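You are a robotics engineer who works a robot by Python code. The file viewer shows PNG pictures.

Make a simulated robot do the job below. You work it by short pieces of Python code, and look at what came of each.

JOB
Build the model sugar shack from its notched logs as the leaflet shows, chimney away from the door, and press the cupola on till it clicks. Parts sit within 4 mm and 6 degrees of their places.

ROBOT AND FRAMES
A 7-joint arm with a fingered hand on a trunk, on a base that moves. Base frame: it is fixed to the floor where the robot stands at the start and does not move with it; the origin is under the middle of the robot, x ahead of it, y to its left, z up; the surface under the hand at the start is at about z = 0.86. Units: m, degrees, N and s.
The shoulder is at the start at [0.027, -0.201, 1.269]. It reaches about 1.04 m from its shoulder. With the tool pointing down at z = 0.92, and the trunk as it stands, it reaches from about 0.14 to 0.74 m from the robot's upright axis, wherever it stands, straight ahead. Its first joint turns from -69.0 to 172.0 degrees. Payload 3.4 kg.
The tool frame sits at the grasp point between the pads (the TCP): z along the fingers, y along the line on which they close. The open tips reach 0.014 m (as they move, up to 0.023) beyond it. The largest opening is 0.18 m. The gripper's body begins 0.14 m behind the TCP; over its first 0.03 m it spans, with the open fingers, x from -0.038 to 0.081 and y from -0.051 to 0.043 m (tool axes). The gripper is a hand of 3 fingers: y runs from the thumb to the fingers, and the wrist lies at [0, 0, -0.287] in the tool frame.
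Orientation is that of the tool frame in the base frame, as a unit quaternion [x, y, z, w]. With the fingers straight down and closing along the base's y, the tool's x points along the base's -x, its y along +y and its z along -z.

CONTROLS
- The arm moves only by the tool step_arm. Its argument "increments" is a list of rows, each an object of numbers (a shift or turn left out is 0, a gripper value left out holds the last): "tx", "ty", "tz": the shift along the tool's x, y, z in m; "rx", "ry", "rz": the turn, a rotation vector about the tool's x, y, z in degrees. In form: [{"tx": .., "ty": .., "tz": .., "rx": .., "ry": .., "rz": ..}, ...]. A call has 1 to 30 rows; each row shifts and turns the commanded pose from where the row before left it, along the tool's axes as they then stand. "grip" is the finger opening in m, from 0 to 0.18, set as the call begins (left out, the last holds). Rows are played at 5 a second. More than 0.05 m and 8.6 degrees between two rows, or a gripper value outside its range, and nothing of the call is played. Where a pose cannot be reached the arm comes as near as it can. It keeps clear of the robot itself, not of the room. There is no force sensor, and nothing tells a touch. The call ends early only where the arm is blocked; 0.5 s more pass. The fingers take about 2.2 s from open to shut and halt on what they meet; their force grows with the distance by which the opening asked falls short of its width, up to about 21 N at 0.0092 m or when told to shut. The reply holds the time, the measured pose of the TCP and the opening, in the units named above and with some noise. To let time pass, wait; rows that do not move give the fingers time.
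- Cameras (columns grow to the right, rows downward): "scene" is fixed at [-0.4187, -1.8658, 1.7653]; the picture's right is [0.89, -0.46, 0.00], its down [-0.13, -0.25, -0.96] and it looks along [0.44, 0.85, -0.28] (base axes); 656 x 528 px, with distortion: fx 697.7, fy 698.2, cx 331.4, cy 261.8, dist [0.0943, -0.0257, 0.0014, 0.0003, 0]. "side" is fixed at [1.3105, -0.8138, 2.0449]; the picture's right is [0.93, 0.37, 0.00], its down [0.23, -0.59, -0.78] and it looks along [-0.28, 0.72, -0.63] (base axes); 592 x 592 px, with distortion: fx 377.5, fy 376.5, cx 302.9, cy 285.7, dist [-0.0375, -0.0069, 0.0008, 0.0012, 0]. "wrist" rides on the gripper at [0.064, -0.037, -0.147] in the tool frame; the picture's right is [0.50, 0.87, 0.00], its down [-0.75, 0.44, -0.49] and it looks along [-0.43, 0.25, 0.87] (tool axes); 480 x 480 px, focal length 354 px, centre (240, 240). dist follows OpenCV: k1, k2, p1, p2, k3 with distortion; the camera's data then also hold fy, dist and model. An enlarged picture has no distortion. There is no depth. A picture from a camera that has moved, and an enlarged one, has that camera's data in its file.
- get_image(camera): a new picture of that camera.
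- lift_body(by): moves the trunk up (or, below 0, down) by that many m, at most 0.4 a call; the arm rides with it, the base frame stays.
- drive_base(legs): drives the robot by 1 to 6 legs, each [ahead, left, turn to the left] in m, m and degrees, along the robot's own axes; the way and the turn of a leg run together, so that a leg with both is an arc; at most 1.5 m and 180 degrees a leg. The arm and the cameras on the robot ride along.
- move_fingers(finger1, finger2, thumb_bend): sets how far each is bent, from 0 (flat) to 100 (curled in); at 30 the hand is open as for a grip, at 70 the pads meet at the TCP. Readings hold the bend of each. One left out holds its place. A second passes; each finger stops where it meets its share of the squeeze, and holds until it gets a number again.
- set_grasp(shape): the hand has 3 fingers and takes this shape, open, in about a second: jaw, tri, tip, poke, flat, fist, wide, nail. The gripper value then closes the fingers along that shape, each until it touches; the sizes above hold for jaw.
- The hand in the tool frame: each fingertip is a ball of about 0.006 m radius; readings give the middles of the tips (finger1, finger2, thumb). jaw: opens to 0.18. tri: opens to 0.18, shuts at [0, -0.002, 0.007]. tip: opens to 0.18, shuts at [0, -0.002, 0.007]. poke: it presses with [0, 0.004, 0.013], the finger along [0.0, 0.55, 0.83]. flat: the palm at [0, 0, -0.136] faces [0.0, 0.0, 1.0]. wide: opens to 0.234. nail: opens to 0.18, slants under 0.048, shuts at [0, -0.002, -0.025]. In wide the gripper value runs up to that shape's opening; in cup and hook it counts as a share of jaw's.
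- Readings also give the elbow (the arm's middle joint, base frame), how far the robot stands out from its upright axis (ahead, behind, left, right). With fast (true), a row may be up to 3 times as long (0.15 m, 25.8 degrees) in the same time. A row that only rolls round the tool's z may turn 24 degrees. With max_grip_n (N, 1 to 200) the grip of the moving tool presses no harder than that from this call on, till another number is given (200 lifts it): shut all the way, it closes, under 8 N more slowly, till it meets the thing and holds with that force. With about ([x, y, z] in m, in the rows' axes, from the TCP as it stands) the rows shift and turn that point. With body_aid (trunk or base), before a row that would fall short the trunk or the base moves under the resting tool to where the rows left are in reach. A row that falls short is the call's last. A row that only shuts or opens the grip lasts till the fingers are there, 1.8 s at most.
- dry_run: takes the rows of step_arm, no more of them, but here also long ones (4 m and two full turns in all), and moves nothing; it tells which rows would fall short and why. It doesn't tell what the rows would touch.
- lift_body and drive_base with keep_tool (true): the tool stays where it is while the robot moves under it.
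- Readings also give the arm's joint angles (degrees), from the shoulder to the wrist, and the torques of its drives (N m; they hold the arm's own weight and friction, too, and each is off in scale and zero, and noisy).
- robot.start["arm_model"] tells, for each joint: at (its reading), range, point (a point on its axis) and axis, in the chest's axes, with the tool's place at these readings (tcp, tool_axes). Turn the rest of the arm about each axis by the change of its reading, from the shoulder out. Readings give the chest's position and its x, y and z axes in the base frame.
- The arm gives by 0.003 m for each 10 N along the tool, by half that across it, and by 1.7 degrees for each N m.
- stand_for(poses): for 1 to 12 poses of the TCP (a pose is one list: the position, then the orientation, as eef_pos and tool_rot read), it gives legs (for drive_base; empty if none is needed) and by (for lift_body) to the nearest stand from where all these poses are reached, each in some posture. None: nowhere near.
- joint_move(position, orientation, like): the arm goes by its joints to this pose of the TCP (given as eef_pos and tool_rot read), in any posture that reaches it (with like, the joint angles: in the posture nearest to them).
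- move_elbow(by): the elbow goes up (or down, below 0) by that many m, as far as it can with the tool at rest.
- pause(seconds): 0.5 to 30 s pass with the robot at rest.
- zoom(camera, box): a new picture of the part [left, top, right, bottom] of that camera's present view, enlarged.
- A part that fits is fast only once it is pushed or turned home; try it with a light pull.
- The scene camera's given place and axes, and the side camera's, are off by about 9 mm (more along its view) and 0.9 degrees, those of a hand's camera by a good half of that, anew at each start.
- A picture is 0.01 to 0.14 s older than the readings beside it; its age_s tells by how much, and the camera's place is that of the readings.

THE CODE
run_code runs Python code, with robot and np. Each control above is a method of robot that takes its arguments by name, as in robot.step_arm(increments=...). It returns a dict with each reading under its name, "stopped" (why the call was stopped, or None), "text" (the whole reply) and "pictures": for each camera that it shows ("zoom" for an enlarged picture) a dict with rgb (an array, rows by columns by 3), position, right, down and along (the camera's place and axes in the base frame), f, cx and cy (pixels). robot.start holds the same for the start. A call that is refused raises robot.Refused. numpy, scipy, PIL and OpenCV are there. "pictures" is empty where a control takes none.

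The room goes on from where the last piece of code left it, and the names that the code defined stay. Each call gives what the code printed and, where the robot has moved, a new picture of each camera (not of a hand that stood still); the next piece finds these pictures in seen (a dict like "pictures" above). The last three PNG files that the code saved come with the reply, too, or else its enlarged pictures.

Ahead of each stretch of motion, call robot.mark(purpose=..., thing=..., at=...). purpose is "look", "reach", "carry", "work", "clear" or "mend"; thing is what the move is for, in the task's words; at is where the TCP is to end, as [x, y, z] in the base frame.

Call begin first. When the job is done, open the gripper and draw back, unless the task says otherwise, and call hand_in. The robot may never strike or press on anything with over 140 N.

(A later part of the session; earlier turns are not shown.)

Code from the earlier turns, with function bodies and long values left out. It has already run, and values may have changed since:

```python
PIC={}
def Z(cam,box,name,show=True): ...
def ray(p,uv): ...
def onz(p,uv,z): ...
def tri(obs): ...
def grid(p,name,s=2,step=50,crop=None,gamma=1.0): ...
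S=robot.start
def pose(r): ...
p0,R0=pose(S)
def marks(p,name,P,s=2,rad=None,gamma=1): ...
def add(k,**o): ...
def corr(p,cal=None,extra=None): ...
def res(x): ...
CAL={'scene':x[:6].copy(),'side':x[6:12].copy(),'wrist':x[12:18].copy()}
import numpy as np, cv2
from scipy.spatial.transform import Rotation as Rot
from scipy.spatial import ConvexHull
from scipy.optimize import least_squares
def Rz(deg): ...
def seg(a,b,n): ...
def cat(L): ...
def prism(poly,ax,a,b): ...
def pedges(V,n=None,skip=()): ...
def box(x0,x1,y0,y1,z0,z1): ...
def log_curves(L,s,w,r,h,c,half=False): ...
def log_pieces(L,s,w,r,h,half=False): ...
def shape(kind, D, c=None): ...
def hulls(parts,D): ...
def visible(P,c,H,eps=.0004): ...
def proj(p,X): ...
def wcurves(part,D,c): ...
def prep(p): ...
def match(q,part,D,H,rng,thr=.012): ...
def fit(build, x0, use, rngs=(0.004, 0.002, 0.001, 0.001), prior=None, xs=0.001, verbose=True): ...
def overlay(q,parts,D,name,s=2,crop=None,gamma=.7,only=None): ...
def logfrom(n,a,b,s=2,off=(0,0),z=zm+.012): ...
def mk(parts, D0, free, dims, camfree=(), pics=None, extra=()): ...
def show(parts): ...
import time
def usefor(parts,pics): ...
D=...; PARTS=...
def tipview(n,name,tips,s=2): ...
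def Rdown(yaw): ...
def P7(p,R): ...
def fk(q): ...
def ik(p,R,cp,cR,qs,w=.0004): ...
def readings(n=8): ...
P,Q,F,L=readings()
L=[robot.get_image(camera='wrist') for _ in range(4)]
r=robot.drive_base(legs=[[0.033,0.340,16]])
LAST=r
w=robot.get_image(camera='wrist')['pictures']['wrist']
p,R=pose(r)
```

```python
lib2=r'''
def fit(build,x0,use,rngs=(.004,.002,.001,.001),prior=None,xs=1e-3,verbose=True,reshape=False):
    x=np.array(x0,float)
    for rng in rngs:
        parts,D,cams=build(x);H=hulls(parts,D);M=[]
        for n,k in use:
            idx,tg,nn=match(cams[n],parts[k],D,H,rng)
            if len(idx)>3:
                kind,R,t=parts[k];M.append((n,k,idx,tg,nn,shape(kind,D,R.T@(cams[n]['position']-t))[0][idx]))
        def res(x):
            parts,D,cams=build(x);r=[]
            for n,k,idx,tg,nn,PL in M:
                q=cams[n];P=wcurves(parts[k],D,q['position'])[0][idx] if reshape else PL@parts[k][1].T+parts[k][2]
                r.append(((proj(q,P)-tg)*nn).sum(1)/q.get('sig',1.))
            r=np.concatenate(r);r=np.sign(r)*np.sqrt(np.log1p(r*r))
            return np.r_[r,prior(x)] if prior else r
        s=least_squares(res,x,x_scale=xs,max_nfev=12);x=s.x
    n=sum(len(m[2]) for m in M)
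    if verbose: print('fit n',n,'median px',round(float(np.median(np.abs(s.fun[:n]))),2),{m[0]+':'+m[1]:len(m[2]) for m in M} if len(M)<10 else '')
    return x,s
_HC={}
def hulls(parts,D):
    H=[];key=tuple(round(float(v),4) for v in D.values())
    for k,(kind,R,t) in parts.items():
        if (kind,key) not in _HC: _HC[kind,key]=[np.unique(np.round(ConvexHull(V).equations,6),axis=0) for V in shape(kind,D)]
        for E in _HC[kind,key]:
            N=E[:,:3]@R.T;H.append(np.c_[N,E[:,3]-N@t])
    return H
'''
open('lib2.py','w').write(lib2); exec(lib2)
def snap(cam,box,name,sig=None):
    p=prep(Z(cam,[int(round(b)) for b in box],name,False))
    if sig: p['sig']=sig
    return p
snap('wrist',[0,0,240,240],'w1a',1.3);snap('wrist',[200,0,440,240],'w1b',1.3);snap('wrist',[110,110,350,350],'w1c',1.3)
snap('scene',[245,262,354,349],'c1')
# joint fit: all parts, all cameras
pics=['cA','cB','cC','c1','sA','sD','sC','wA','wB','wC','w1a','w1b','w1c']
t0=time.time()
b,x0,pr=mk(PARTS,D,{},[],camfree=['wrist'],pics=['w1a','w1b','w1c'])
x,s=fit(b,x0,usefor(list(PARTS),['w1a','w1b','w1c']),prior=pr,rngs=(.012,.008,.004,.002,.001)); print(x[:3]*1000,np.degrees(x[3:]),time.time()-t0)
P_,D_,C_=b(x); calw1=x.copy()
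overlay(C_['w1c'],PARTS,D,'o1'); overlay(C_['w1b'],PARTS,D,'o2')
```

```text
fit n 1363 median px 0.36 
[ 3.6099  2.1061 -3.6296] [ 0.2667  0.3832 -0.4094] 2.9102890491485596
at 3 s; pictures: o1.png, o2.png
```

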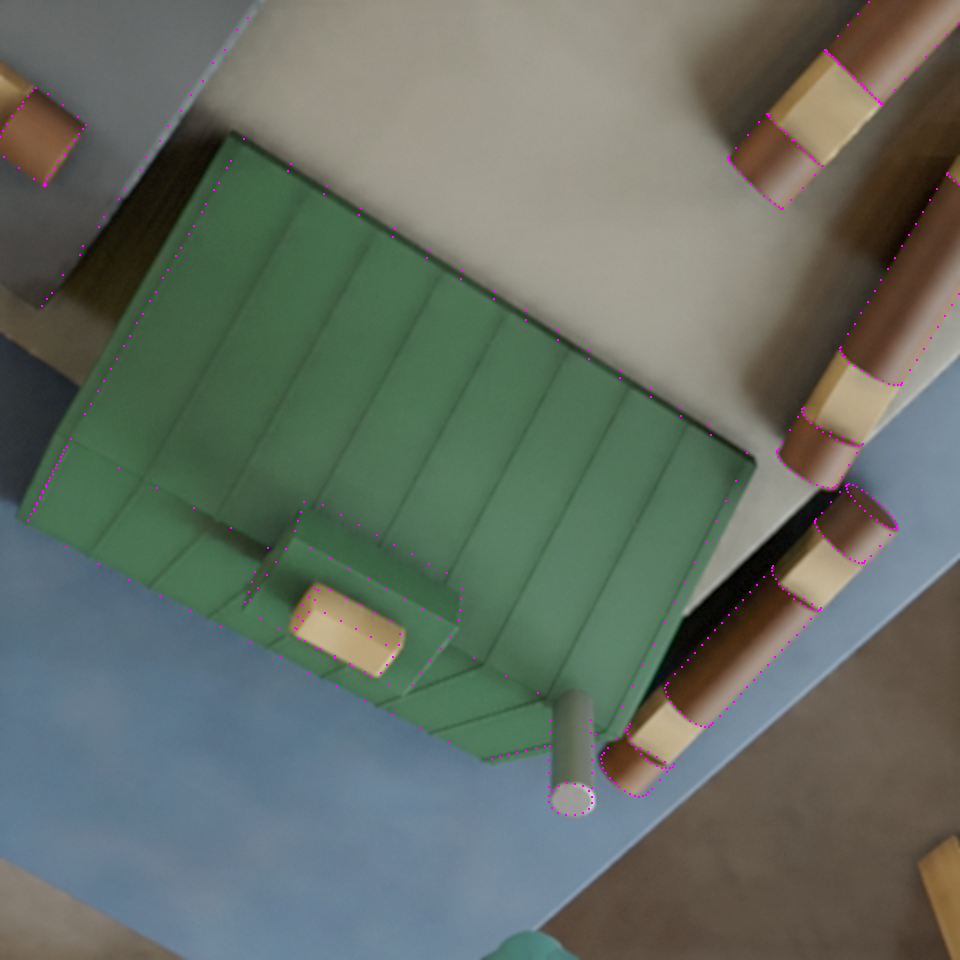

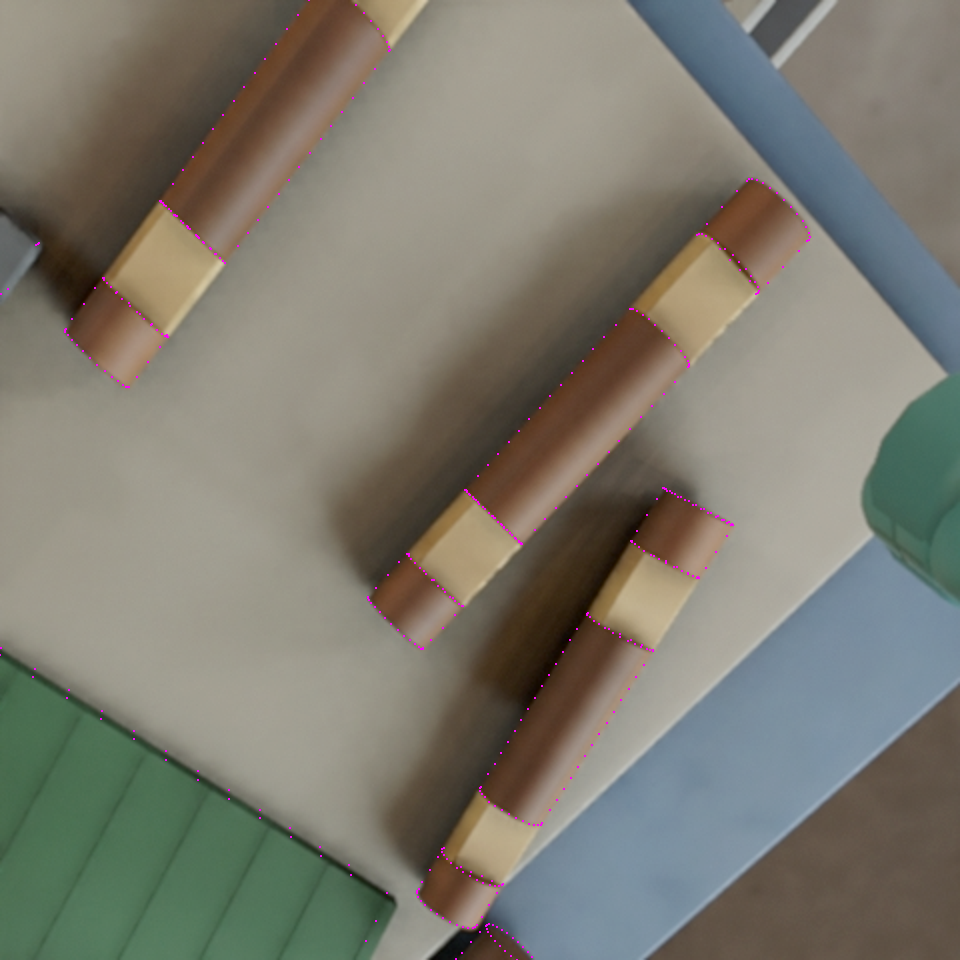

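```python
from scipy.spatial.transform import Slerp
MP=np.array([.064,-.037,-.147]); _al=np.array([-.4264,.2455,.8706]);_al/=np.linalg.norm(_al);_ri=np.array([.4991,.8665,0]);_ri-=_al*(_ri@_al);_ri/=np.linalg.norm(_ri)
MR=np.stack([_ri,np.cross(_al,_ri),_al],1)
def toolfrom(w):
    M=np.stack([w['right'],w['down'],w['along']],1);U,_,Vt=np.linalg.svd(M);R=U@Vt@MR.T
    return w['position']-R@MP,R
LOG=[]
def state(r):
    w=r['pictures'].get('wrist') or robot.get_image(camera='wrist')['pictures']['wrist']
    pc,Rcm=toolfrom(w);pe,Re=pose(r);return pc,Rcm,pe,Re
def eul(R): return (Rot.from_matrix(R@Rdown(0).T).as_euler('ZYX',degrees=True)%[360,1e9,1e9]-0) if False else Rot.from_matrix(R@Rdown(0).T).as_euler('ZYX',degrees=True)
pc,Rcm,pe,Re=state(LAST); CMD=[pe.copy(),Rcm.copy()]; print(pc,pe,eul(Rcm),eul(Re))
def path(way,R1=None,rad=.04,turn=(0,1),vmax=.04,v0=.012,v1=.008,acc=.012,wmax=8.0,start=None,yawdir=None):
    p0_,R0_=start or CMD
    Wp=[np.array(p0_)]+[np.array(w,float) for w in way];pts=[Wp[0]]
    for i in range(1,len(Wp)-1):
        a,b,c=Wp[i-1:i+2];ri=rad[i-1] if hasattr(rad,'__len__') else rad
        la,lc=np.linalg.norm(a-b),np.linalg.norm(c-b)
        A=b+(a-b)/la*min(ri,la*(1 if i==1 else .5));Cc=b+(c-b)/lc*min(ri,lc*(1 if i==len(Wp)-2 else .5))
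        pts+=[(1-t)**2*A+2*t*(1-t)*b+t*t*Cc for t in np.linspace(0,1,20)]
    pts=np.array(pts+[Wp[-1]]);s=np.r_[0,np.cumsum(np.linalg.norm(np.diff(pts,axis=0),axis=1)+1e-9)]
    ss=np.linspace(0,s[-1],600);Pp=np.stack([np.interp(ss,s,pts[:,i]) for i in range(3)],1)
    R1=R0_ if R1 is None else R1;rv=Rot.from_matrix(R1@R0_.T).as_rotvec();ang=np.linalg.norm(rv)
    if yawdir and rv[2]*yawdir<0: rv=rv/ang*(ang-2*np.pi);ang=2*np.pi-ang
    a,b=turn
    if a>1 or b<0 or isinstance(turn,list): a,b=a/s[-1],1-abs(b)/s[-1]   # list: metres kept free of turning at both ends
    u=np.clip((ss/s[-1]-a)/(b-a),0,1);u=.5*u+.5*(u*u*(3-2*u))
    v=np.minimum(vmax,np.minimum(np.sqrt(v0**2+2*acc*ss),np.sqrt(v1**2+2*acc*(s[-1]-ss))))
    dt=np.maximum(np.diff(ss)/v[1:],np.diff(u)*np.degrees(ang)/wmax);T=np.r_[0,np.cumsum(dt)]
    n=max(1,int(np.ceil(T[-1]-1e-6)));tt=np.linspace(0,T[-1],n+1)[1:]
    return [(np.array([np.interp(t,T,Pp[:,i]) for i in range(3)]),Rot.from_rotvec(rv*np.interp(t,T,u)).as_matrix()@R0_) for t in tt]
def torows(poses,start=None):
    p,R=start or CMD;rows=[]
    for p1,R1 in poses:
        d=R.T@(p1-p);w=np.degrees(Rot.from_matrix(R.T@R1).as_rotvec())
        rows.append(dict(zip(('tx','ty','tz','rx','ry','rz'),[round(float(a),6) for a in np.r_[d,w]])));p,R=p1,R1
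    return rows
def report(r):
    global LAST,NOW
    LAST=r;pc,Rcm,pe,Re=state(r);NOW=(pc,Rcm);LOG.append((CMD[0].copy(),CMD[1].copy(),pc,Rcm,pe,Re,r['grip_width'],np.array(r['fingertips']),r['bend']))
    print('t',r['time'],'stopped',r['stopped'],'| cmd',CMD[0],eul(CMD[1]).round(2),'| cam-cmd mm',((pc-CMD[0])*1000).round(1),eul(Rcm).round(2),'| eef-cmd',((pe-CMD[0])*1000).round(1),eul(Re).round(2))
    print('  grip',r['grip_width'],r['bend'],r['fingertips'],'q',r['joint angles'],'tq',r['joint torques'],'chest',r['chest position'])
def play(poses,**kw):
    for i in range(0,len(poses),30):
        ps=poses[i:i+30];r=robot.step_arm(increments=torows(ps),**kw)
        CMD[0],CMD[1]=ps[-1][0].copy(),ps[-1][1].copy()
        if r['stopped']: print(r['text']);break
    report(r);return r
def dry(poses):
    t=robot.dry_run(increments=torows(poses[:30]))['text'];print(len(poses),'rows; dry:',t);return t
def gpos(c,R,off): return np.array(c)-R@np.array(off)
Rg=Rdown(185.95);pg=gpos(PARTS['S1'][2],Rg,[0,-.006,.012])
ps=path([pg+[0,0,.12],pg+[0,0,.05]],Rg,rad=.07,turn=(0,.8)); dry(ps)
robot.mark(purpose='reach',thing='short log',at=list(map(float,pg)))
r=play(ps,grip=.06); print(r['text'])
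```

```text
[0.5322 0.3719 1.1656] [0.5311 0.371  1.1658] [-164.5382   -0.1234   -0.1724] [-164.485    -0.0981   -0.129 ]
9 rows; dry: every row is in reach
fingertips at the last pose, as now bent (base frame): [[0.358, 0.383, 0.928], [0.523, 0.4, 0.929], [0.456, 0.248, 0.929]]
t 6.1 stopped None | cmd [0.447  0.3433 0.9339] [-174.05    0.      0.  ] | cam-cmd mm [-0.7  0.2  1.2] [-174.23    0.01    0.16] | eef-cmd [-1.7 -0.4  1.1] [-174.27    0.11    0.12]
  grip 0.0599 [57.0, 57.0, 57.0] [[0.0313, 0.0178, 0.0059], [-0.0311, 0.018, 0.0072], [0.0006, -0.0359, 0.0065]] q [82.3, 47.1, -88.6, 131.8, 81.8, -90.6, 4.3] tq [19.95, 0.99, 8.28, 2.06, -0.68, 0.28, 0.16] chest [-0.0023, 0.3401, 1.27]
time: 6.1
eef_pos: [0.4453, 0.3429, 0.935]
tool_rot: [-0.05, 0.999, -0.001, 0.001]
grip_width: 0.0599
shape: jaw
bend: [57.0, 57.0, 57.0]
fingertips: [[0.0313, 0.0178, 0.0059], [-0.0311, 0.018, 0.0072], [0.0006, -0.0359, 0.0065]]
joint angles: [82.3, 47.1, -88.6, 131.8, 81.8, -90.6, 4.3]
joint torques: [19.95, 0.99, 8.28, 2.06, -0.68, 0.28, 0.16]
elbow: [0.4054, -0.0195, 1.226]
joints allow a turn about the tool's z of: [170.0, -170.0]
trunk travel left (down, up): [-0.375, 0.167]
robot x, y, heading: [-0.0107, 0.3475, 15.4]
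stands out: [0.52, 0.263, 0.256, 0.535]
chest position: [-0.0023, 0.3401, 1.27]
chest axes: [[0.9634, 0.2668, -0.0256], [-0.2668, 0.9638, 0.004], [0.0257, 0.0029, 0.9997]]
at 6 s; pictures: scene, wrist, side
```

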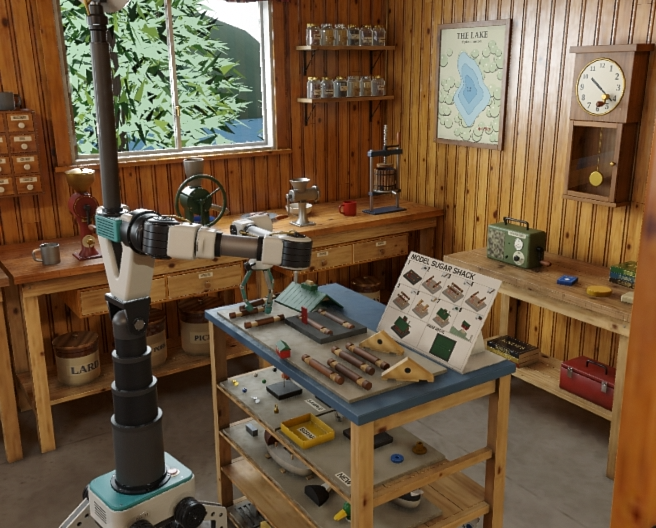

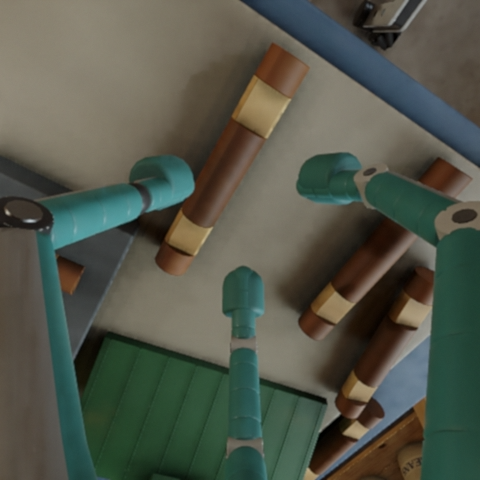

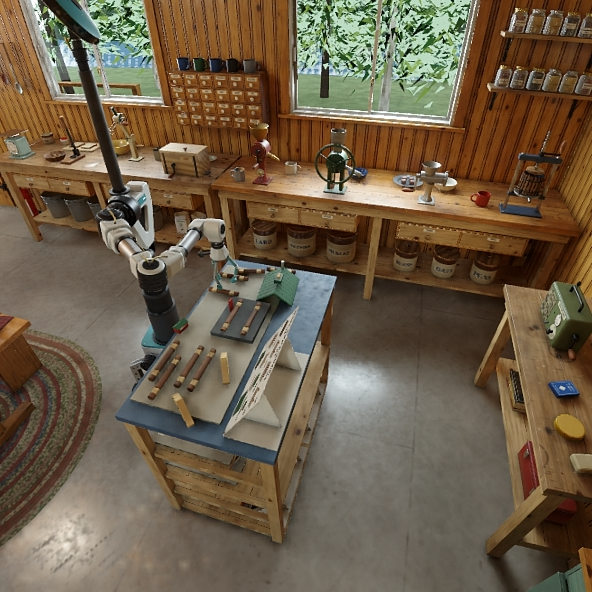

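```python
def around(cam,X,w):
    p=dict(S['pictures'][cam]) if cam!='wrist' else None
    q=corr({**p,'cam':cam});d=np.asarray(X)-q['position'];x,y=d@q['right']/(d@q['along']),d@q['down']/(d@q['along'])
    k=p['dist'];r2=x*x+y*y;g=1+k[0]*r2+k[1]*r2*r2
    u,v=p['cx']+p['f']*x*g,p['cy']+p['f']*y*g;h=w*p['rgb'].shape[0]/p['rgb'].shape[1]
    return [u-w/2,v-h/2,u+w/2,v+h/2]
snap('scene',around('scene',NOW[0]+[0,0,.02],80),'c2');snap('side',around('side',NOW[0]+[0,0,.02],64),'s2')
PIC['w2']=prep({**robot.get_image(camera='wrist')['pictures']['wrist'],'cam':'wrist'})
snap('wrist',[110,30,410,330],'w2a',1.0)
tp=NOW[0]+NOW[1]@np.array([.0013,-.0007,0])+np.array(LAST['fingertips'])@NOW[1].T
tipview('c2','m1',tp);tipview('s2','m2',tp);tipview('w2a','m3',tp)
```

```text
at 6 s; pictures: m1.png, m2.png, m3.png
```

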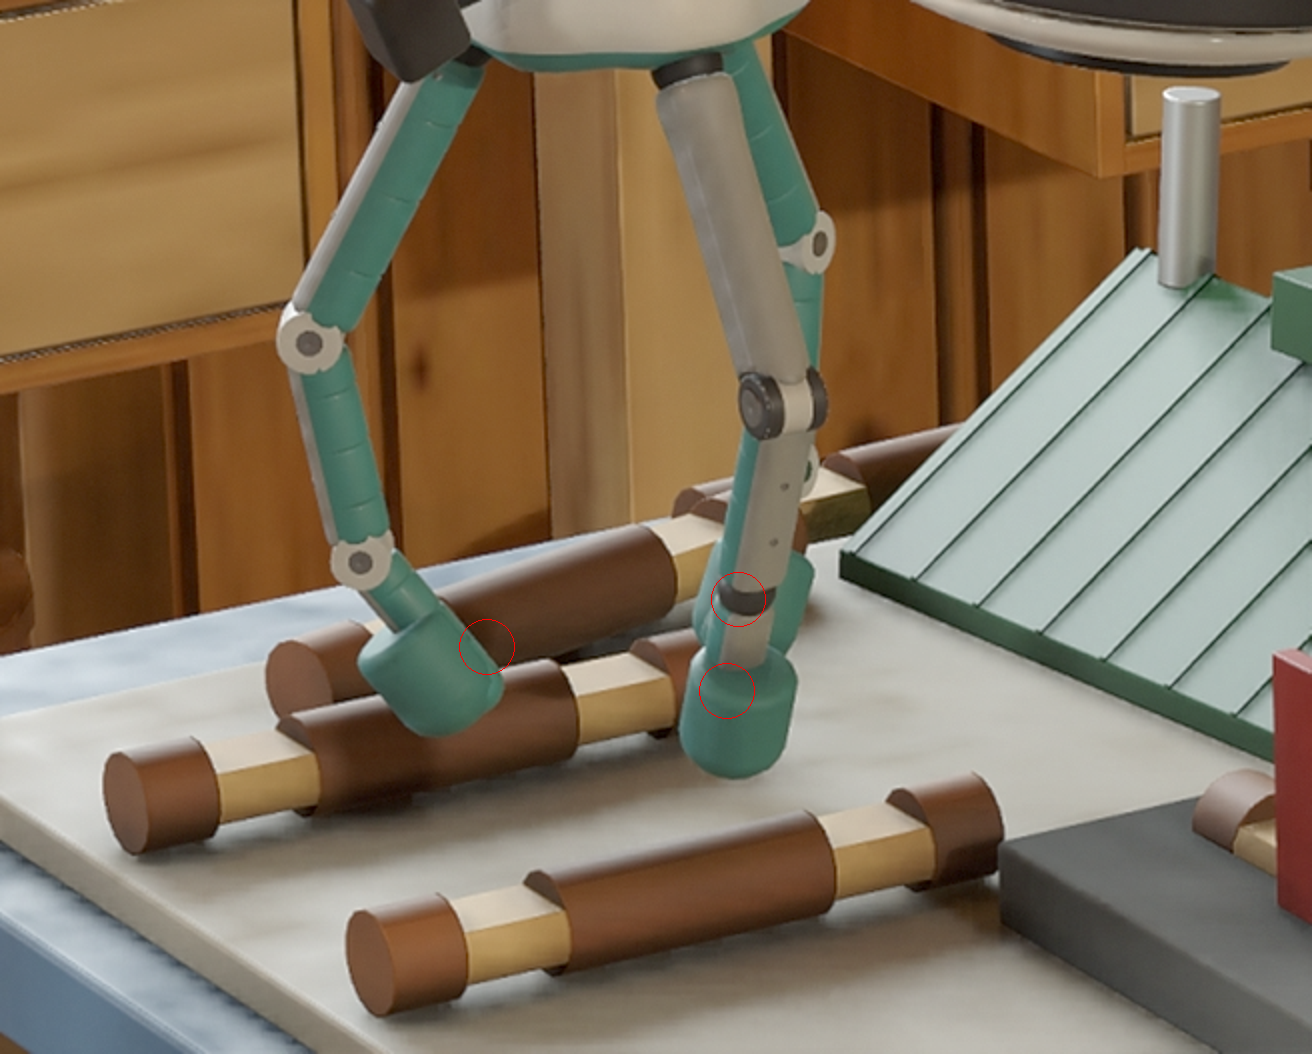

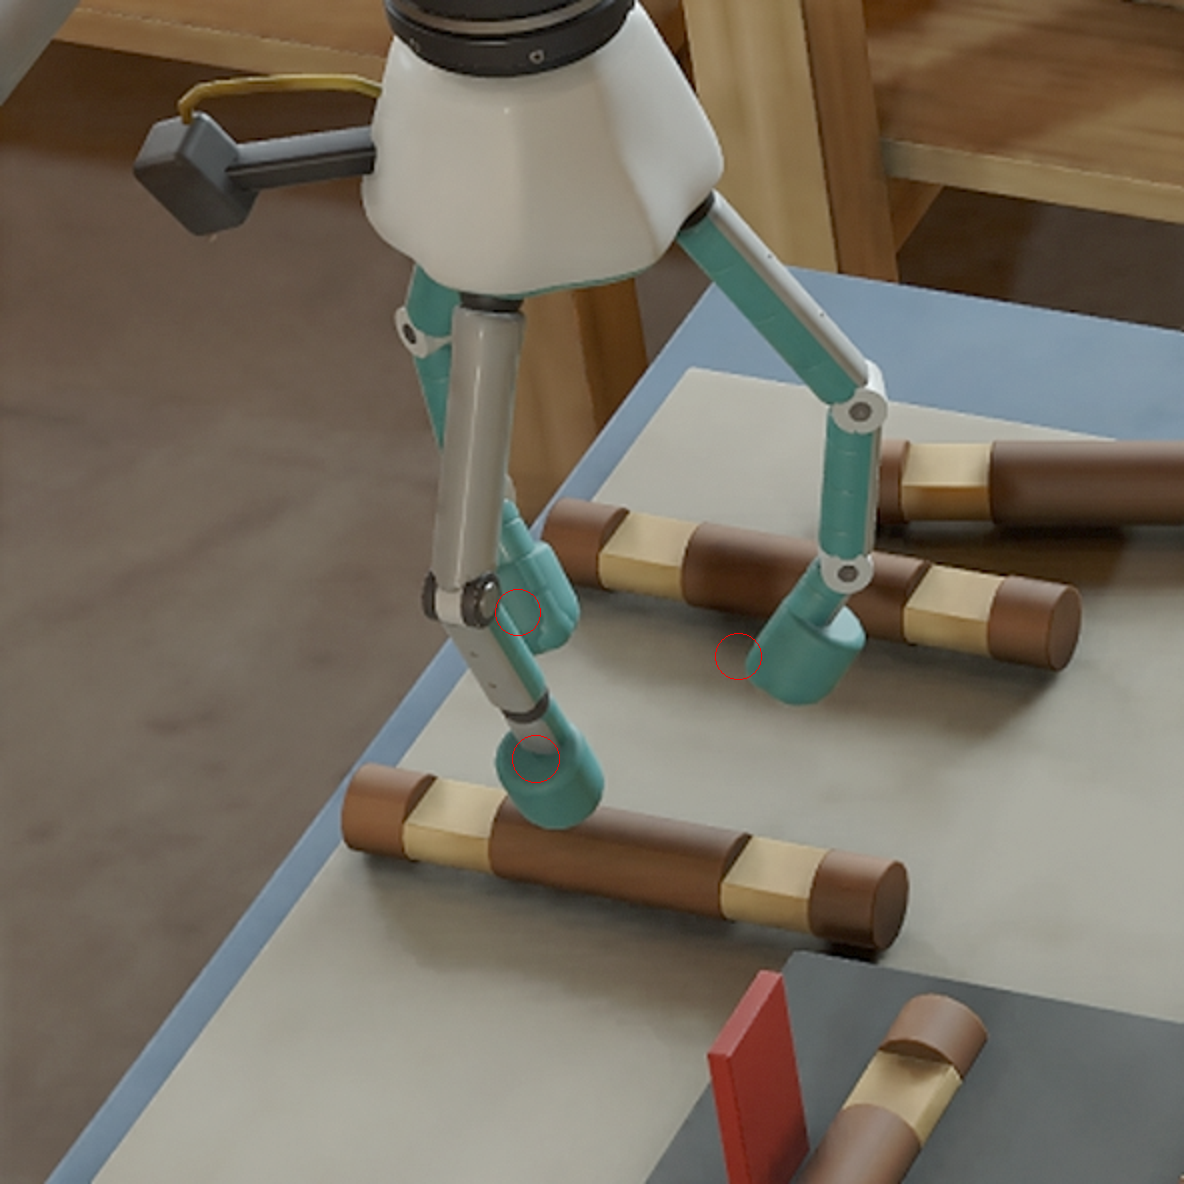

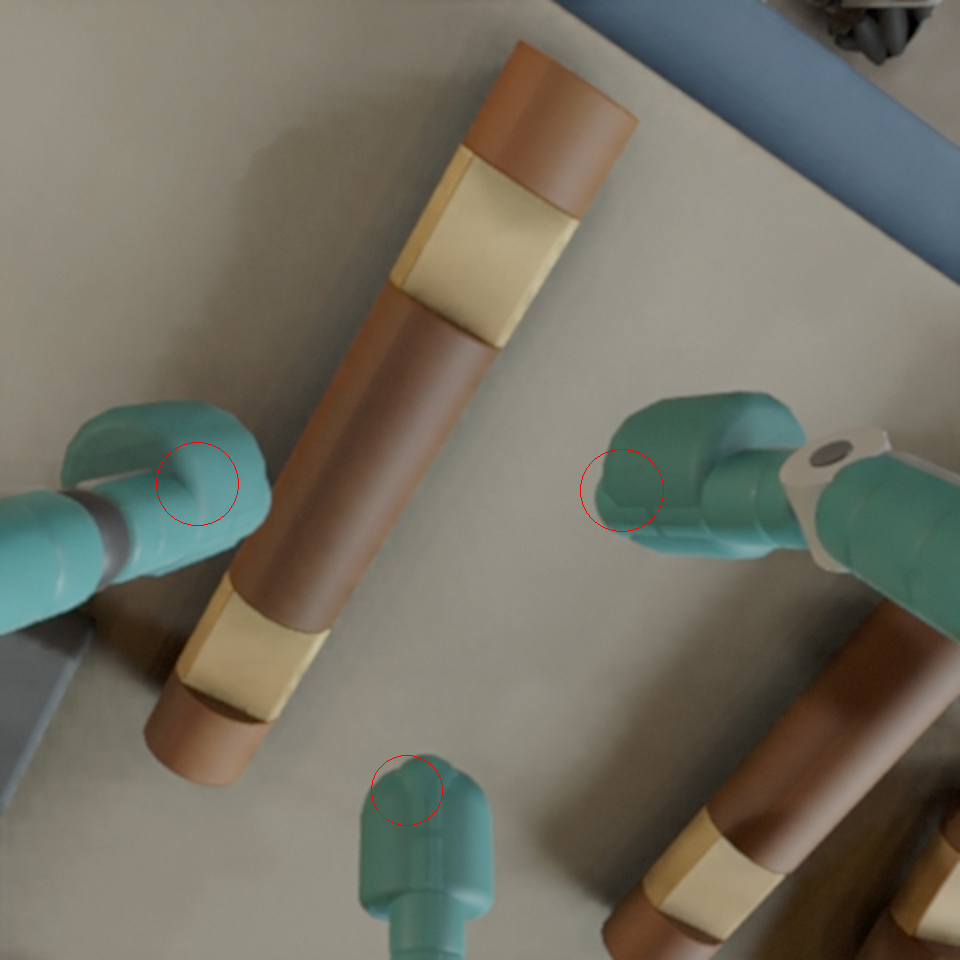

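```python
_shape0=shape
def shape(kind,D,c=None):
    if kind!='tip': return _shape0(kind,D,c)
    # local: x sideways, y outward, z along the finger; origin the tip's centre
    rc,oc,a0,a1,f,f0=D['rc'],D['oc'],D['a0'],D['a1'],D['f'],.002
    if c is None:
        A=np.arange(16)/16*2*np.pi;ring=lambda r,z,o=oc:np.c_[r*np.cos(A),o+r*np.sin(A),z+0*A]
        return [np.r_[ring(rc,-a0),ring(rc,a1-f),ring(rc-f*.3,a1-f*.3),ring(rc-f,a1)],np.r_[ring(.0066,-.032,0),ring(.0066,0,0),ring(.0045,.0045,0),[[0,0,.0064]]]]
    v=c-[0,oc,0];v=v/np.linalg.norm(v);z=np.array([0,0,1.]);e1=np.cross(z,v);e1/=np.linalg.norm(e1);e2=np.cross(v,e1)
    out=[]
    for s in(-1,1): out.append(seg(np.array([0,oc,-a0+f0])+s*rc*e1,np.array([0,oc,a1-f])+s*rc*e1,6))
    for A,ff,zz in(((np.arange(16)+.5)/16*np.pi,f,a1-f),(np.pi+(np.arange(12)+.5)/12*np.pi,f0,-a0+f0)):
        N=np.outer(np.cos(A),e1)+np.outer(np.sin(A),e2);H=N*[1,1,0];H/=np.linalg.norm(H,axis=1)[:,None]
        out.append((np.array([0,oc,zz])+H*(rc-ff)+N*ff,np.cross(N,v)))
    A=(np.arange(12)+.5)/12*np.pi;N=np.outer(np.cos(A),e1)+np.outer(np.sin(A),e2);out.append((N*D['rb'],np.cross(N,v)))
    return cat(out)
_match0=match
def match(q,part,D,H,rng,thr=.012):
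    if part[0]=='tip': q={**q,'teal':np.zeros_like(q['teal'])}
    return _match0(q,part,D,H,rng,thr)
D.update(rc=.0122,oc=.006,a0=.019,a1=.005,f=.006,rb=.0065)
ER=np.array([[.866,.5,0],[-.866,.5,0],[0,-1,0]])
def tipparts(p,R,F,phi,tag=''):
    out={}
    for i in range(3):
        ph=np.radians(phi[i] if hasattr(phi,'__len__') else phi);e=ER[i];z=np.array([0,0,1.]);a=-np.sin(ph)*e+np.cos(ph)*z;o=np.cos(ph)*e+np.sin(ph)*z
        out[f'f{i}{tag}']=('tip',R@np.stack([np.cross(o,a),o,a],1),p+R@np.array(F[i]))
    return out
MP=np.array([.0626,-.0362,-.1469])
def meanpose(w,r):
    pc,Rcm=toolfrom(w);pe,Re=pose(r);return (pc+pe)/2,Rot.from_matrix([Rcm,Re]).mean().as_matrix()
r1={'eef_pos':[0.5311,0.371,1.1658],'tool_rot':[-0.135,0.991,0.001,-0.001]}
ST={0:meanpose(PIC['w0'],S)+(S['fingertips'],),1:meanpose(PIC['w1a'],r1)+(S['fingertips'],),2:meanpose(PIC['w2'],LAST)+(LAST['fingertips'],)}
def wcam(p,pt,Rt,cal=None):
    c=CAL['wrist'] if cal is None else cal;M=Rt@MR;M2=M@Rot.from_rotvec(c[3:]).as_matrix()
    return {**p,'position':pt+Rt@MP+M@c[:3],'right':M2[:,0],'down':M2[:,1],'along':M2[:,2]}
for n in('sF','cF','wF','w0'): prep(PIC[n])
PIC['wF']['sig']=2.;PIC['w0']['sig']=.7;PIC['w2']['sig']=.7
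WS={'wA':0,'wB':0,'wC':0,'wF':0,'w0':0,'w1a':1,'w1b':1,'w1c':1,'w2':2,'w2a':2}
FX=['cA','cB','cC','sA','sD','sF','cF','c2','s2']
tipd=['rc','oc','a0','a1','f','rb']
c0=np.array([.6,.2,.88])
def build(x):
    cal={'scene':x[:6],'side':x[6:12],'wrist':x[12:18]};Rs=Rot.from_rotvec(x[21:24]).as_matrix();sc=1+x[24]
    inv=lambda p:Rs.T@(p-c0-x[18:21])/sc+c0
    T={s:(ST[s][0]+x[25+6*s:28+6*s],Rot.from_rotvec(x[28+6*s:31+6*s]).as_matrix()@ST[s][1]) for s in range(3)}
    cams={n:corr(PIC[n],cal) for n in FX};cams.update({n:wcam(PIC[n],*T[s],cal['wrist']) for n,s in WS.items()})
    for n,q in cams.items():
        q['position']=inv(q['position'])
        for a in('right','down','along'): q[a]=Rs.T@q[a]
    P=dict(PARTS)
    for s,ph in((0,x[43]),(2,x[44])):
        for k,(kind,R,t) in tipparts(*T[s],ST[s][2],np.degrees(ph),f'_{s}').items(): P[k]=(kind,Rs.T@R,inv(t))
    Dn=dict(D);Dn.update(zip(tipd,x[45:51]));build.T=T
    return P,Dn,cams
x0=np.r_[CAL['scene'],CAL['side'],CAL['wrist'],np.zeros(25),np.radians([3,38]),[D[k] for k in tipd]]
sg=np.r_[.005,.005,.008,[np.radians(.55)]*3]
def prior(x): return np.r_[x[:6]/sg,x[6:12]/sg,x[12:18]/sg/.55,x[18:25]/.05,x[25:43]/np.tile(np.r_[[.0005]*3,[np.radians(.06)]*3],3),(x[43:45]-x0[43:45])/.2,(x[45:]-x0[45:])/.002]*2
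P_,D_,C_=build(x0)
# first pull the picture-to-model fit of the new view together, then hand-picked tip centres
def tipobs(): return [('c2',0,'_2',(474,681)),('s2',1,'_2',(771,665)),('s2',0,'_2',(553,622)),('w2a',0,'_2',(637,498)),('w2a',1,'_2',(427,792)),('wF',1,'_0',(459,283)),('sF',0,'_0',(379,411)),('sF',1,'_0',(1021,604))]
key3=np.array([PARTS[k][2]+PARTS[k][1]@np.array([a,0,0]) for k in('S1','S2','S4','L1','L4','plate') for a in(-.07,.07)])
ref={n:proj(corr(PIC[n]),key3) for n in('cA','sA','wB')};ref['w1c']=proj(corr(PIC['w1c'],{'wrist':calw1}),key3)
def res0(x):
    P,Dn,cams=build(x);r=[prior(x)]
    for n,u in ref.items(): r.append((proj(cams[n],key3)-u).ravel()[[0,1,2,3,4,5,6,7,8,9,10,11,20,21,22,23] if n=='w1c' else slice(12,None) if n=='wB' else slice(None)]/1.5)
    for n,i,s,uv in tipobs(): r.append((proj(cams[n],P[f'f{i}{s}'][2])-np.array(uv)/2)/(5 if n=='wF' else 2.5))
    return np.concatenate(r)
s=least_squares(res0,x0,x_scale=1e-3);x1=s.x
def pr_(x):
    for i,n in enumerate(['scene','side','wrist','model']): print(n,(x[6*i:6*i+3]*1000).round(1),np.degrees(x[6*i+3:6*i+6]).round(2))
    print('scale',x[24],'pose noise',(x[25:43].reshape(3,6)*[1000,1000,1000,57.3,57.3,57.3]).round(2).tolist(),'slant',np.degrees(x[43:45]),'tip',x[45:])
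pr_(x1)
use=usefor(list(PARTS),['cA','cB','cC','sA','sD','wA','wB','wC','w1a','w1b','w1c'])+[(n,k) for n in('c2','s2','w2') for k in('S1','S2','S3')]+[('w2a','S1')]
use=[u for u in use if u[1]!='roof']
tu=[(n,f'f{i}_2') for n in('c2','s2','w2a') for i in range(3)]+[('sF',f'f{i}_0') for i in range(3)]+[('w0',f'f{i}_0') for i in range(3)]+[('cF','f2_0'),('wF','f1_0')]
import inspect
src=lib2.replace("if reshape else","if (reshape or parts[k][0]=='tip') else");exec(src);open('lib2.py','w').write(src)
t0=time.time();x2,s=fit(build,x1,use+tu,prior=prior,rngs=(.003,.002,.0015,.001));pr_(x2);print(time.time()-t0)
P_,D_,C_=build(x2)
overlay(C_['c2'],P_,D_,'o1');overlay(C_['s2'],P_,D_,'o2');overlay(C_['w2a'],P_,D_,'o3')
```

```text
scene [-3.3 -1.2  9.9] [ 0.25 -0.13  0.4 ]
side [-0.3  0.2 -7.6] [-0.13 -0.08 -0.05]
wrist [ -2.4  -1.1 -11.6] [ 0.26  0.23 -0.32]
model [-1.  -8.7 10. ] [ 0.05  0.05 -0.02]
scale -0.00836547052848457 pose noise [[0.02, -0.08, -0.04, -0.01, -0.0, 0.01], [-0.15, 0.0, 0.09, 0.0, 0.01, 0.01], [0.13, 0.05, -0.06, -0.0, -0.0, -0.0]] slant [ 3. 38.] tip [0.0122 0.006  0.019  0.005  0.006  0.0065]
fit n 7653 median px 0.28 
scene [-2.7 -4.9 20.7] [ 0.15 -0.16  0.54]
side [-0.1  2.4 -8.5] [-0.08 -0.11  0.17]
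wrist [ -3.6   0.1 -12.9] [ 0.5   0.41 -0.29]
model [-2.3 -9.4 11. ] [-0.03  0.27 -0.06]
scale -0.008554979179889923 pose noise [[-0.28, -0.14, -0.2, -0.02, 0.01, 0.04], [-0.27, 0.1, 0.41, 0.02, 0.02, 0.01], [0.52, -0.01, -0.23, -0.02, -0.02, -0.01]] slant [-4.1596 35.9628] tip [0.0118 0.0056 0.0206 0.0048 0.0081 0.0062]
59.30684566497803
at 6 s; pictures: o1.png, o2.png, o3.png
```

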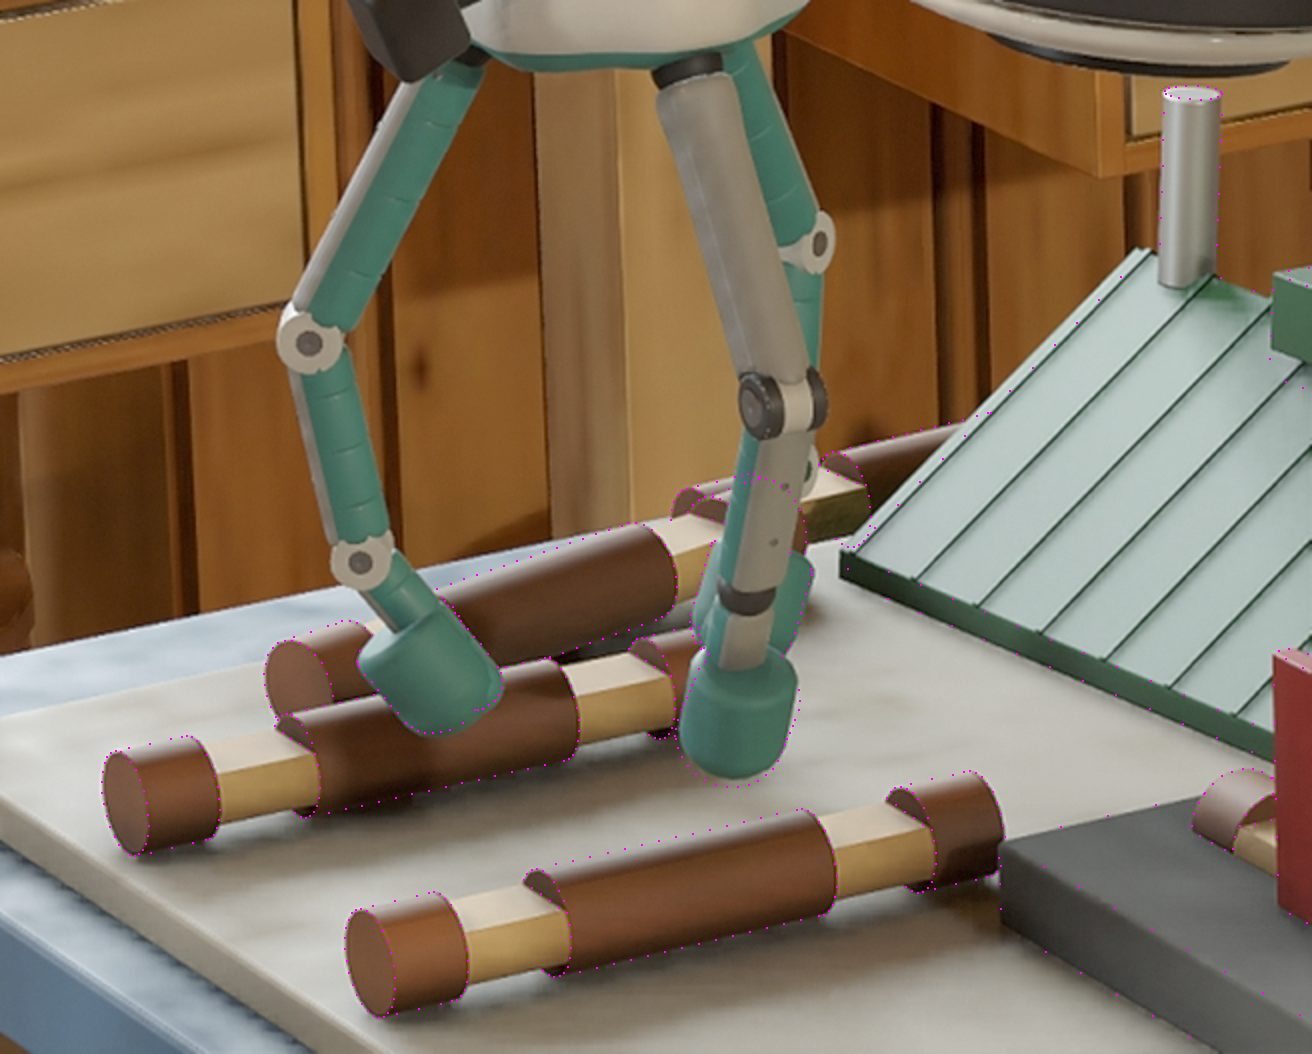

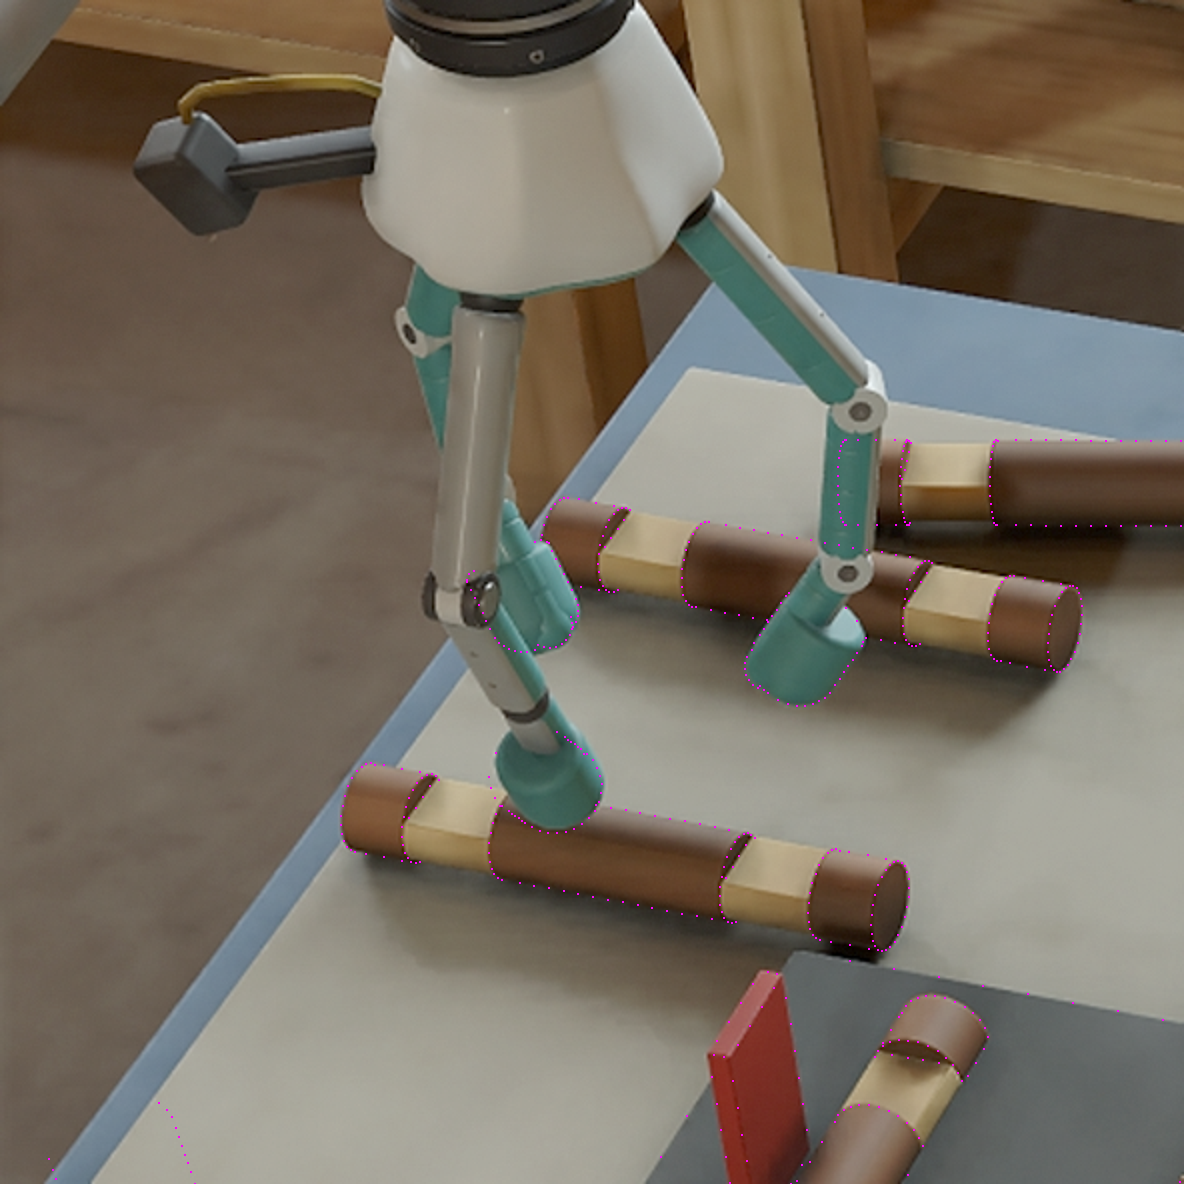

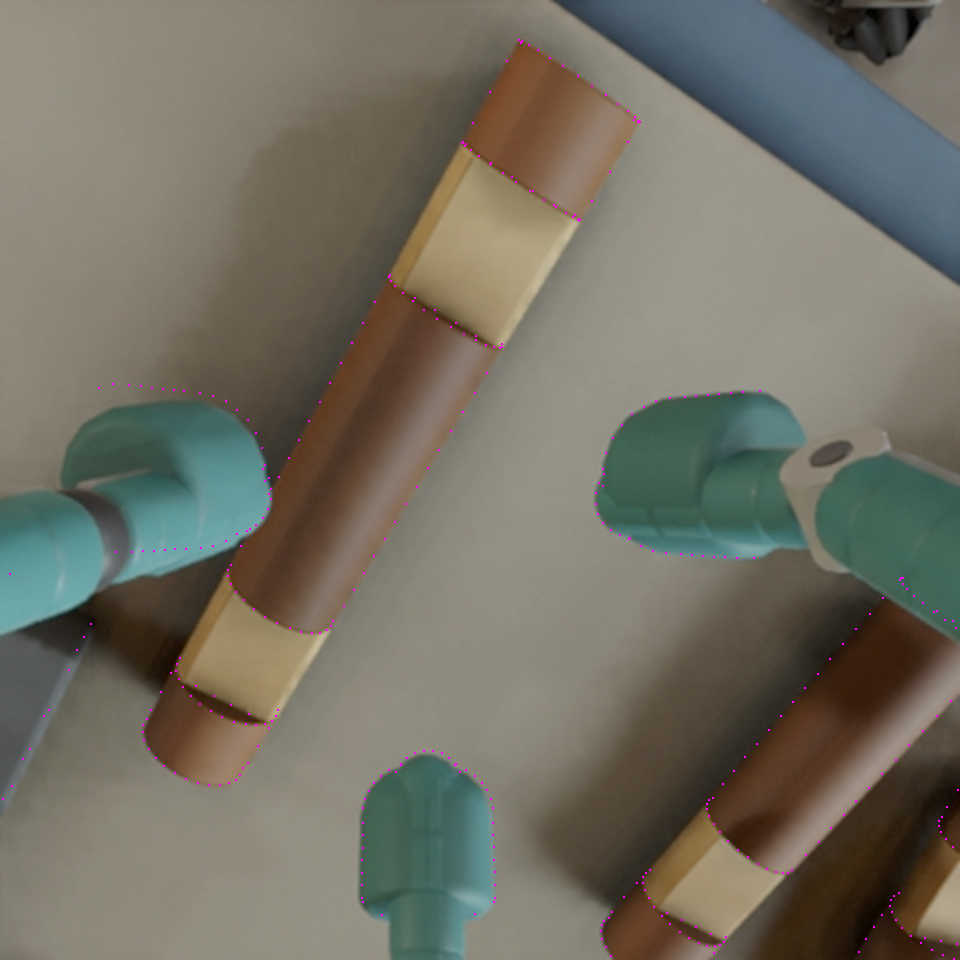

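```python
x=x2;Rs=Rot.from_rotvec(x[21:24]).as_matrix();sc=1+x[24]
PARTS={k:(kind,Rs@R,Rs@(t-c0)*sc+c0+x[18:21]) for k,(kind,R,t) in PARTS.items()}
D={k:(v*sc if k not in tipd else D_[k]) for k,v in D.items()}
CAL={'scene':x[:6].copy(),'side':x[6:12].copy(),'wrist':x[12:18].copy()}
yawof=lambda R:float(np.degrees(np.arctan2(R[1,0],R[0,0])))
LEV=[k for k in PARTS if k!='roof'];Y0={k:yawof(PARTS[k][1]) for k in LEV}
dimf=['Ll','Ls','sx','sy','px','py']
def build(x):
    cal={'scene':x[:6],'side':x[6:12],'wrist':x[12:18]}
    T={s:(ST[s][0]+x[18+6*s:21+6*s],Rot.from_rotvec(x[21+6*s:24+6*s]).as_matrix()@ST[s][1]) for s in range(3)}
    cams={n:corr(PIC[n],cal) for n in FX};cams.update({n:wcam(PIC[n],*T[s],cal['wrist']) for n,s in WS.items()})
    P=dict(PARTS);Dn=dict(D);Dn.update(zip(tipd,x[40:46]))
    for s,j in((0,36),(2,38)): P.update(tipparts(*T[s],ST[s][2],np.degrees(x[[j,j,j+1]]),f'_{s}'))
    zm,zt=x[46:48]
    for i,k in enumerate(LEV):
        kind=PARTS[k][0];z=zm+{'long':D['r'],'short':D['r'],'plate':D['pz']}.get(kind,0) if k!='S4' else zt+D['r']
        a=x[48+3*i:51+3*i];P[k]=(kind,Rz(Y0[k]+np.degrees(a[2]))@Rot.from_euler('x',ROLL.get(k,0),degrees=True).as_matrix(),np.r_[PARTS[k][2][:2]+a[:2],z])
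    build.T=T
    return P,Dn,cams
ROLL={'S1':4.,'S2':1.5}
x0=np.r_[x2[:18],x2[25:43],np.radians([-4,-4,36,28]),x2[45:51],PARTS['L3'][2][2]-D['r'],PARTS['S4'][2][2]-D['r'],np.zeros(3*len(LEV))]
def prior(x): return np.r_[x[:6]/sg,x[6:12]/sg,x[12:18]/sg/.55,x[18:36]/np.tile(np.r_[[.0005]*3,[np.radians(.06)]*3],3),(x[36:40]-x0[36:40])/.2,(x[40:46]-x0[40:46])/.002,x[48:]/.01]*2
t0=time.time();x3,s=fit(build,x0,use+tu,prior=prior,rngs=(.003,.0015,.001));print(time.time()-t0)
x=x3
for i,n in enumerate(['scene','side','wrist']): print(n,(x[6*i:6*i+3]*1000).round(1),np.degrees(x[6*i+3:6*i+6]).round(2))
print('pose noise',(x[18:36].reshape(3,6)*[1000,1000,1000,57.3,57.3,57.3]).round(2).tolist(),'slant',np.degrees(x[36:40]),'tip',x[40:46],'z',x[46:48])
P_,D_,C_=build(x3);show(P_);print({k:round(float(v),4) for k,v in D_.items()})
overlay(C_['sF'],P_,D_,'o1');overlay(C_['w2a'],P_,D_,'o3')
```

```text
fit n 7681 median px 0.27 
67.88895511627197
scene [-4.8 -4.6 21.4] [ 0.17 -0.12  0.45]
side [-2.  -0.6 -9.2] [-0.16 -0.05  0.12]
wrist [ -3.3   0.  -13.3] [ 0.46  0.36 -0.28]
pose noise [[-0.44, -0.11, -0.14, 0.01, 0.01, 0.07], [-0.29, 0.1, 0.45, 0.01, 0.02, -0.0], [0.74, -0.06, -0.36, 0.02, -0.02, 0.03]] slant [ -3.049  -12.3873  35.6383  20.3122] tip [0.0117 0.0056 0.0207 0.0056 0.0099 0.0059] z [0.8722 0.8597]
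plate [0.619 0.194 0.892] [6.01 0.   0.  ]
L1 [ 0.446  -0.1263  0.8841] [96.  0.  0.]
L2 [ 0.4994 -0.1932  0.8841] [95.31  0.    0.  ]
L3 [ 0.5557 -0.1149  0.8841] [96.  0.  0.]
L4 [ 0.6106 -0.1092  0.8841] [96.01  0.    0.  ]
S1 [0.4467 0.3269 0.8841] [5.96 0.   4.  ]
S2 [0.4342 0.4466 0.8841] [6.01 0.   1.5 ]
S3 [0.4902 0.5178 0.8841] [21.1  0.   0. ]
S4 [0.6294 0.5941 0.8716] [10.22  0.    0.  ]
GA [ 0.6881 -0.0685  0.8722] [123.95   0.     0.  ]
GB [ 0.6433 -0.2859  0.8722] [146.97   0.     0.  ]
cup [0.3972 0.0508 0.8722] [81.79  0.    0.  ]
roof [0.6837 0.4512 0.9359] [102.31   0.19   4.12]
f0_0 [ 0.4498 -0.0715  1.1592] [-120.02    0.09  176.9 ]
f1_0 [ 0.6156 -0.0718  1.1593] [119.98  -0.09 176.9 ]
f2_0 [ 0.5323 -0.216   1.1592] [ -0.02  -0.   167.72]
f0_2 [0.413  0.3572 0.9288] [-114.22   -0.06 -144.23]
f1_2 [0.475  0.3637 0.9276] [ 125.78    0.15 -144.37]
f2_2 [0.4489 0.3069 0.9283] [   5.78   -0.08 -159.81]
{'Ll': 0.1998, 'Ls': 0.15, 'sx': 0.0902, 'sy': 0.1402, 'w': 0.0248, 'r': 0.0119, 'h': 0.006, 'px': 0.1896, 'py': 0.2379, 'pz': 0.0199, 'dx0': -0.0654, 'dx1': -0.0598, 'dy0': 0.0185, 'dy1': 0.0497, 'dz': 0.0579, 'gl': 0.1506, 'gt': 0.0235, 'gn': 0.0055, 'gs': 0.0113, 'gh': 0.0663, 'gw': 0.0245, 'gf': 0.0116, 'cl': 0.0553, 'cw': 0.032, 'ch': 0.0259, 'ca': 0.0392, 'crw': 0.0364, 'crl': 0.0608, 'rl': 0.2011, 'rw': 0.1734, 'rd': 0.0633, 'rt': 0.0068, 'bl': 0.0595, 'bw': 0.0328, 'bh': 0.013, 'kl': 0.0297, 'kw': 0.0128, 'kh': 0.0124, 'mx': 0.0842, 'mr': 0.0069, 'mh': 0.0432, 'rc': 0.0117, 'oc': 0.0056, 'a0': 0.0207, 'a1': 0.0056, 'f': 0.0099, 'rb': 0.0059}
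at 6 s; pictures: o1.png, o3.png
```

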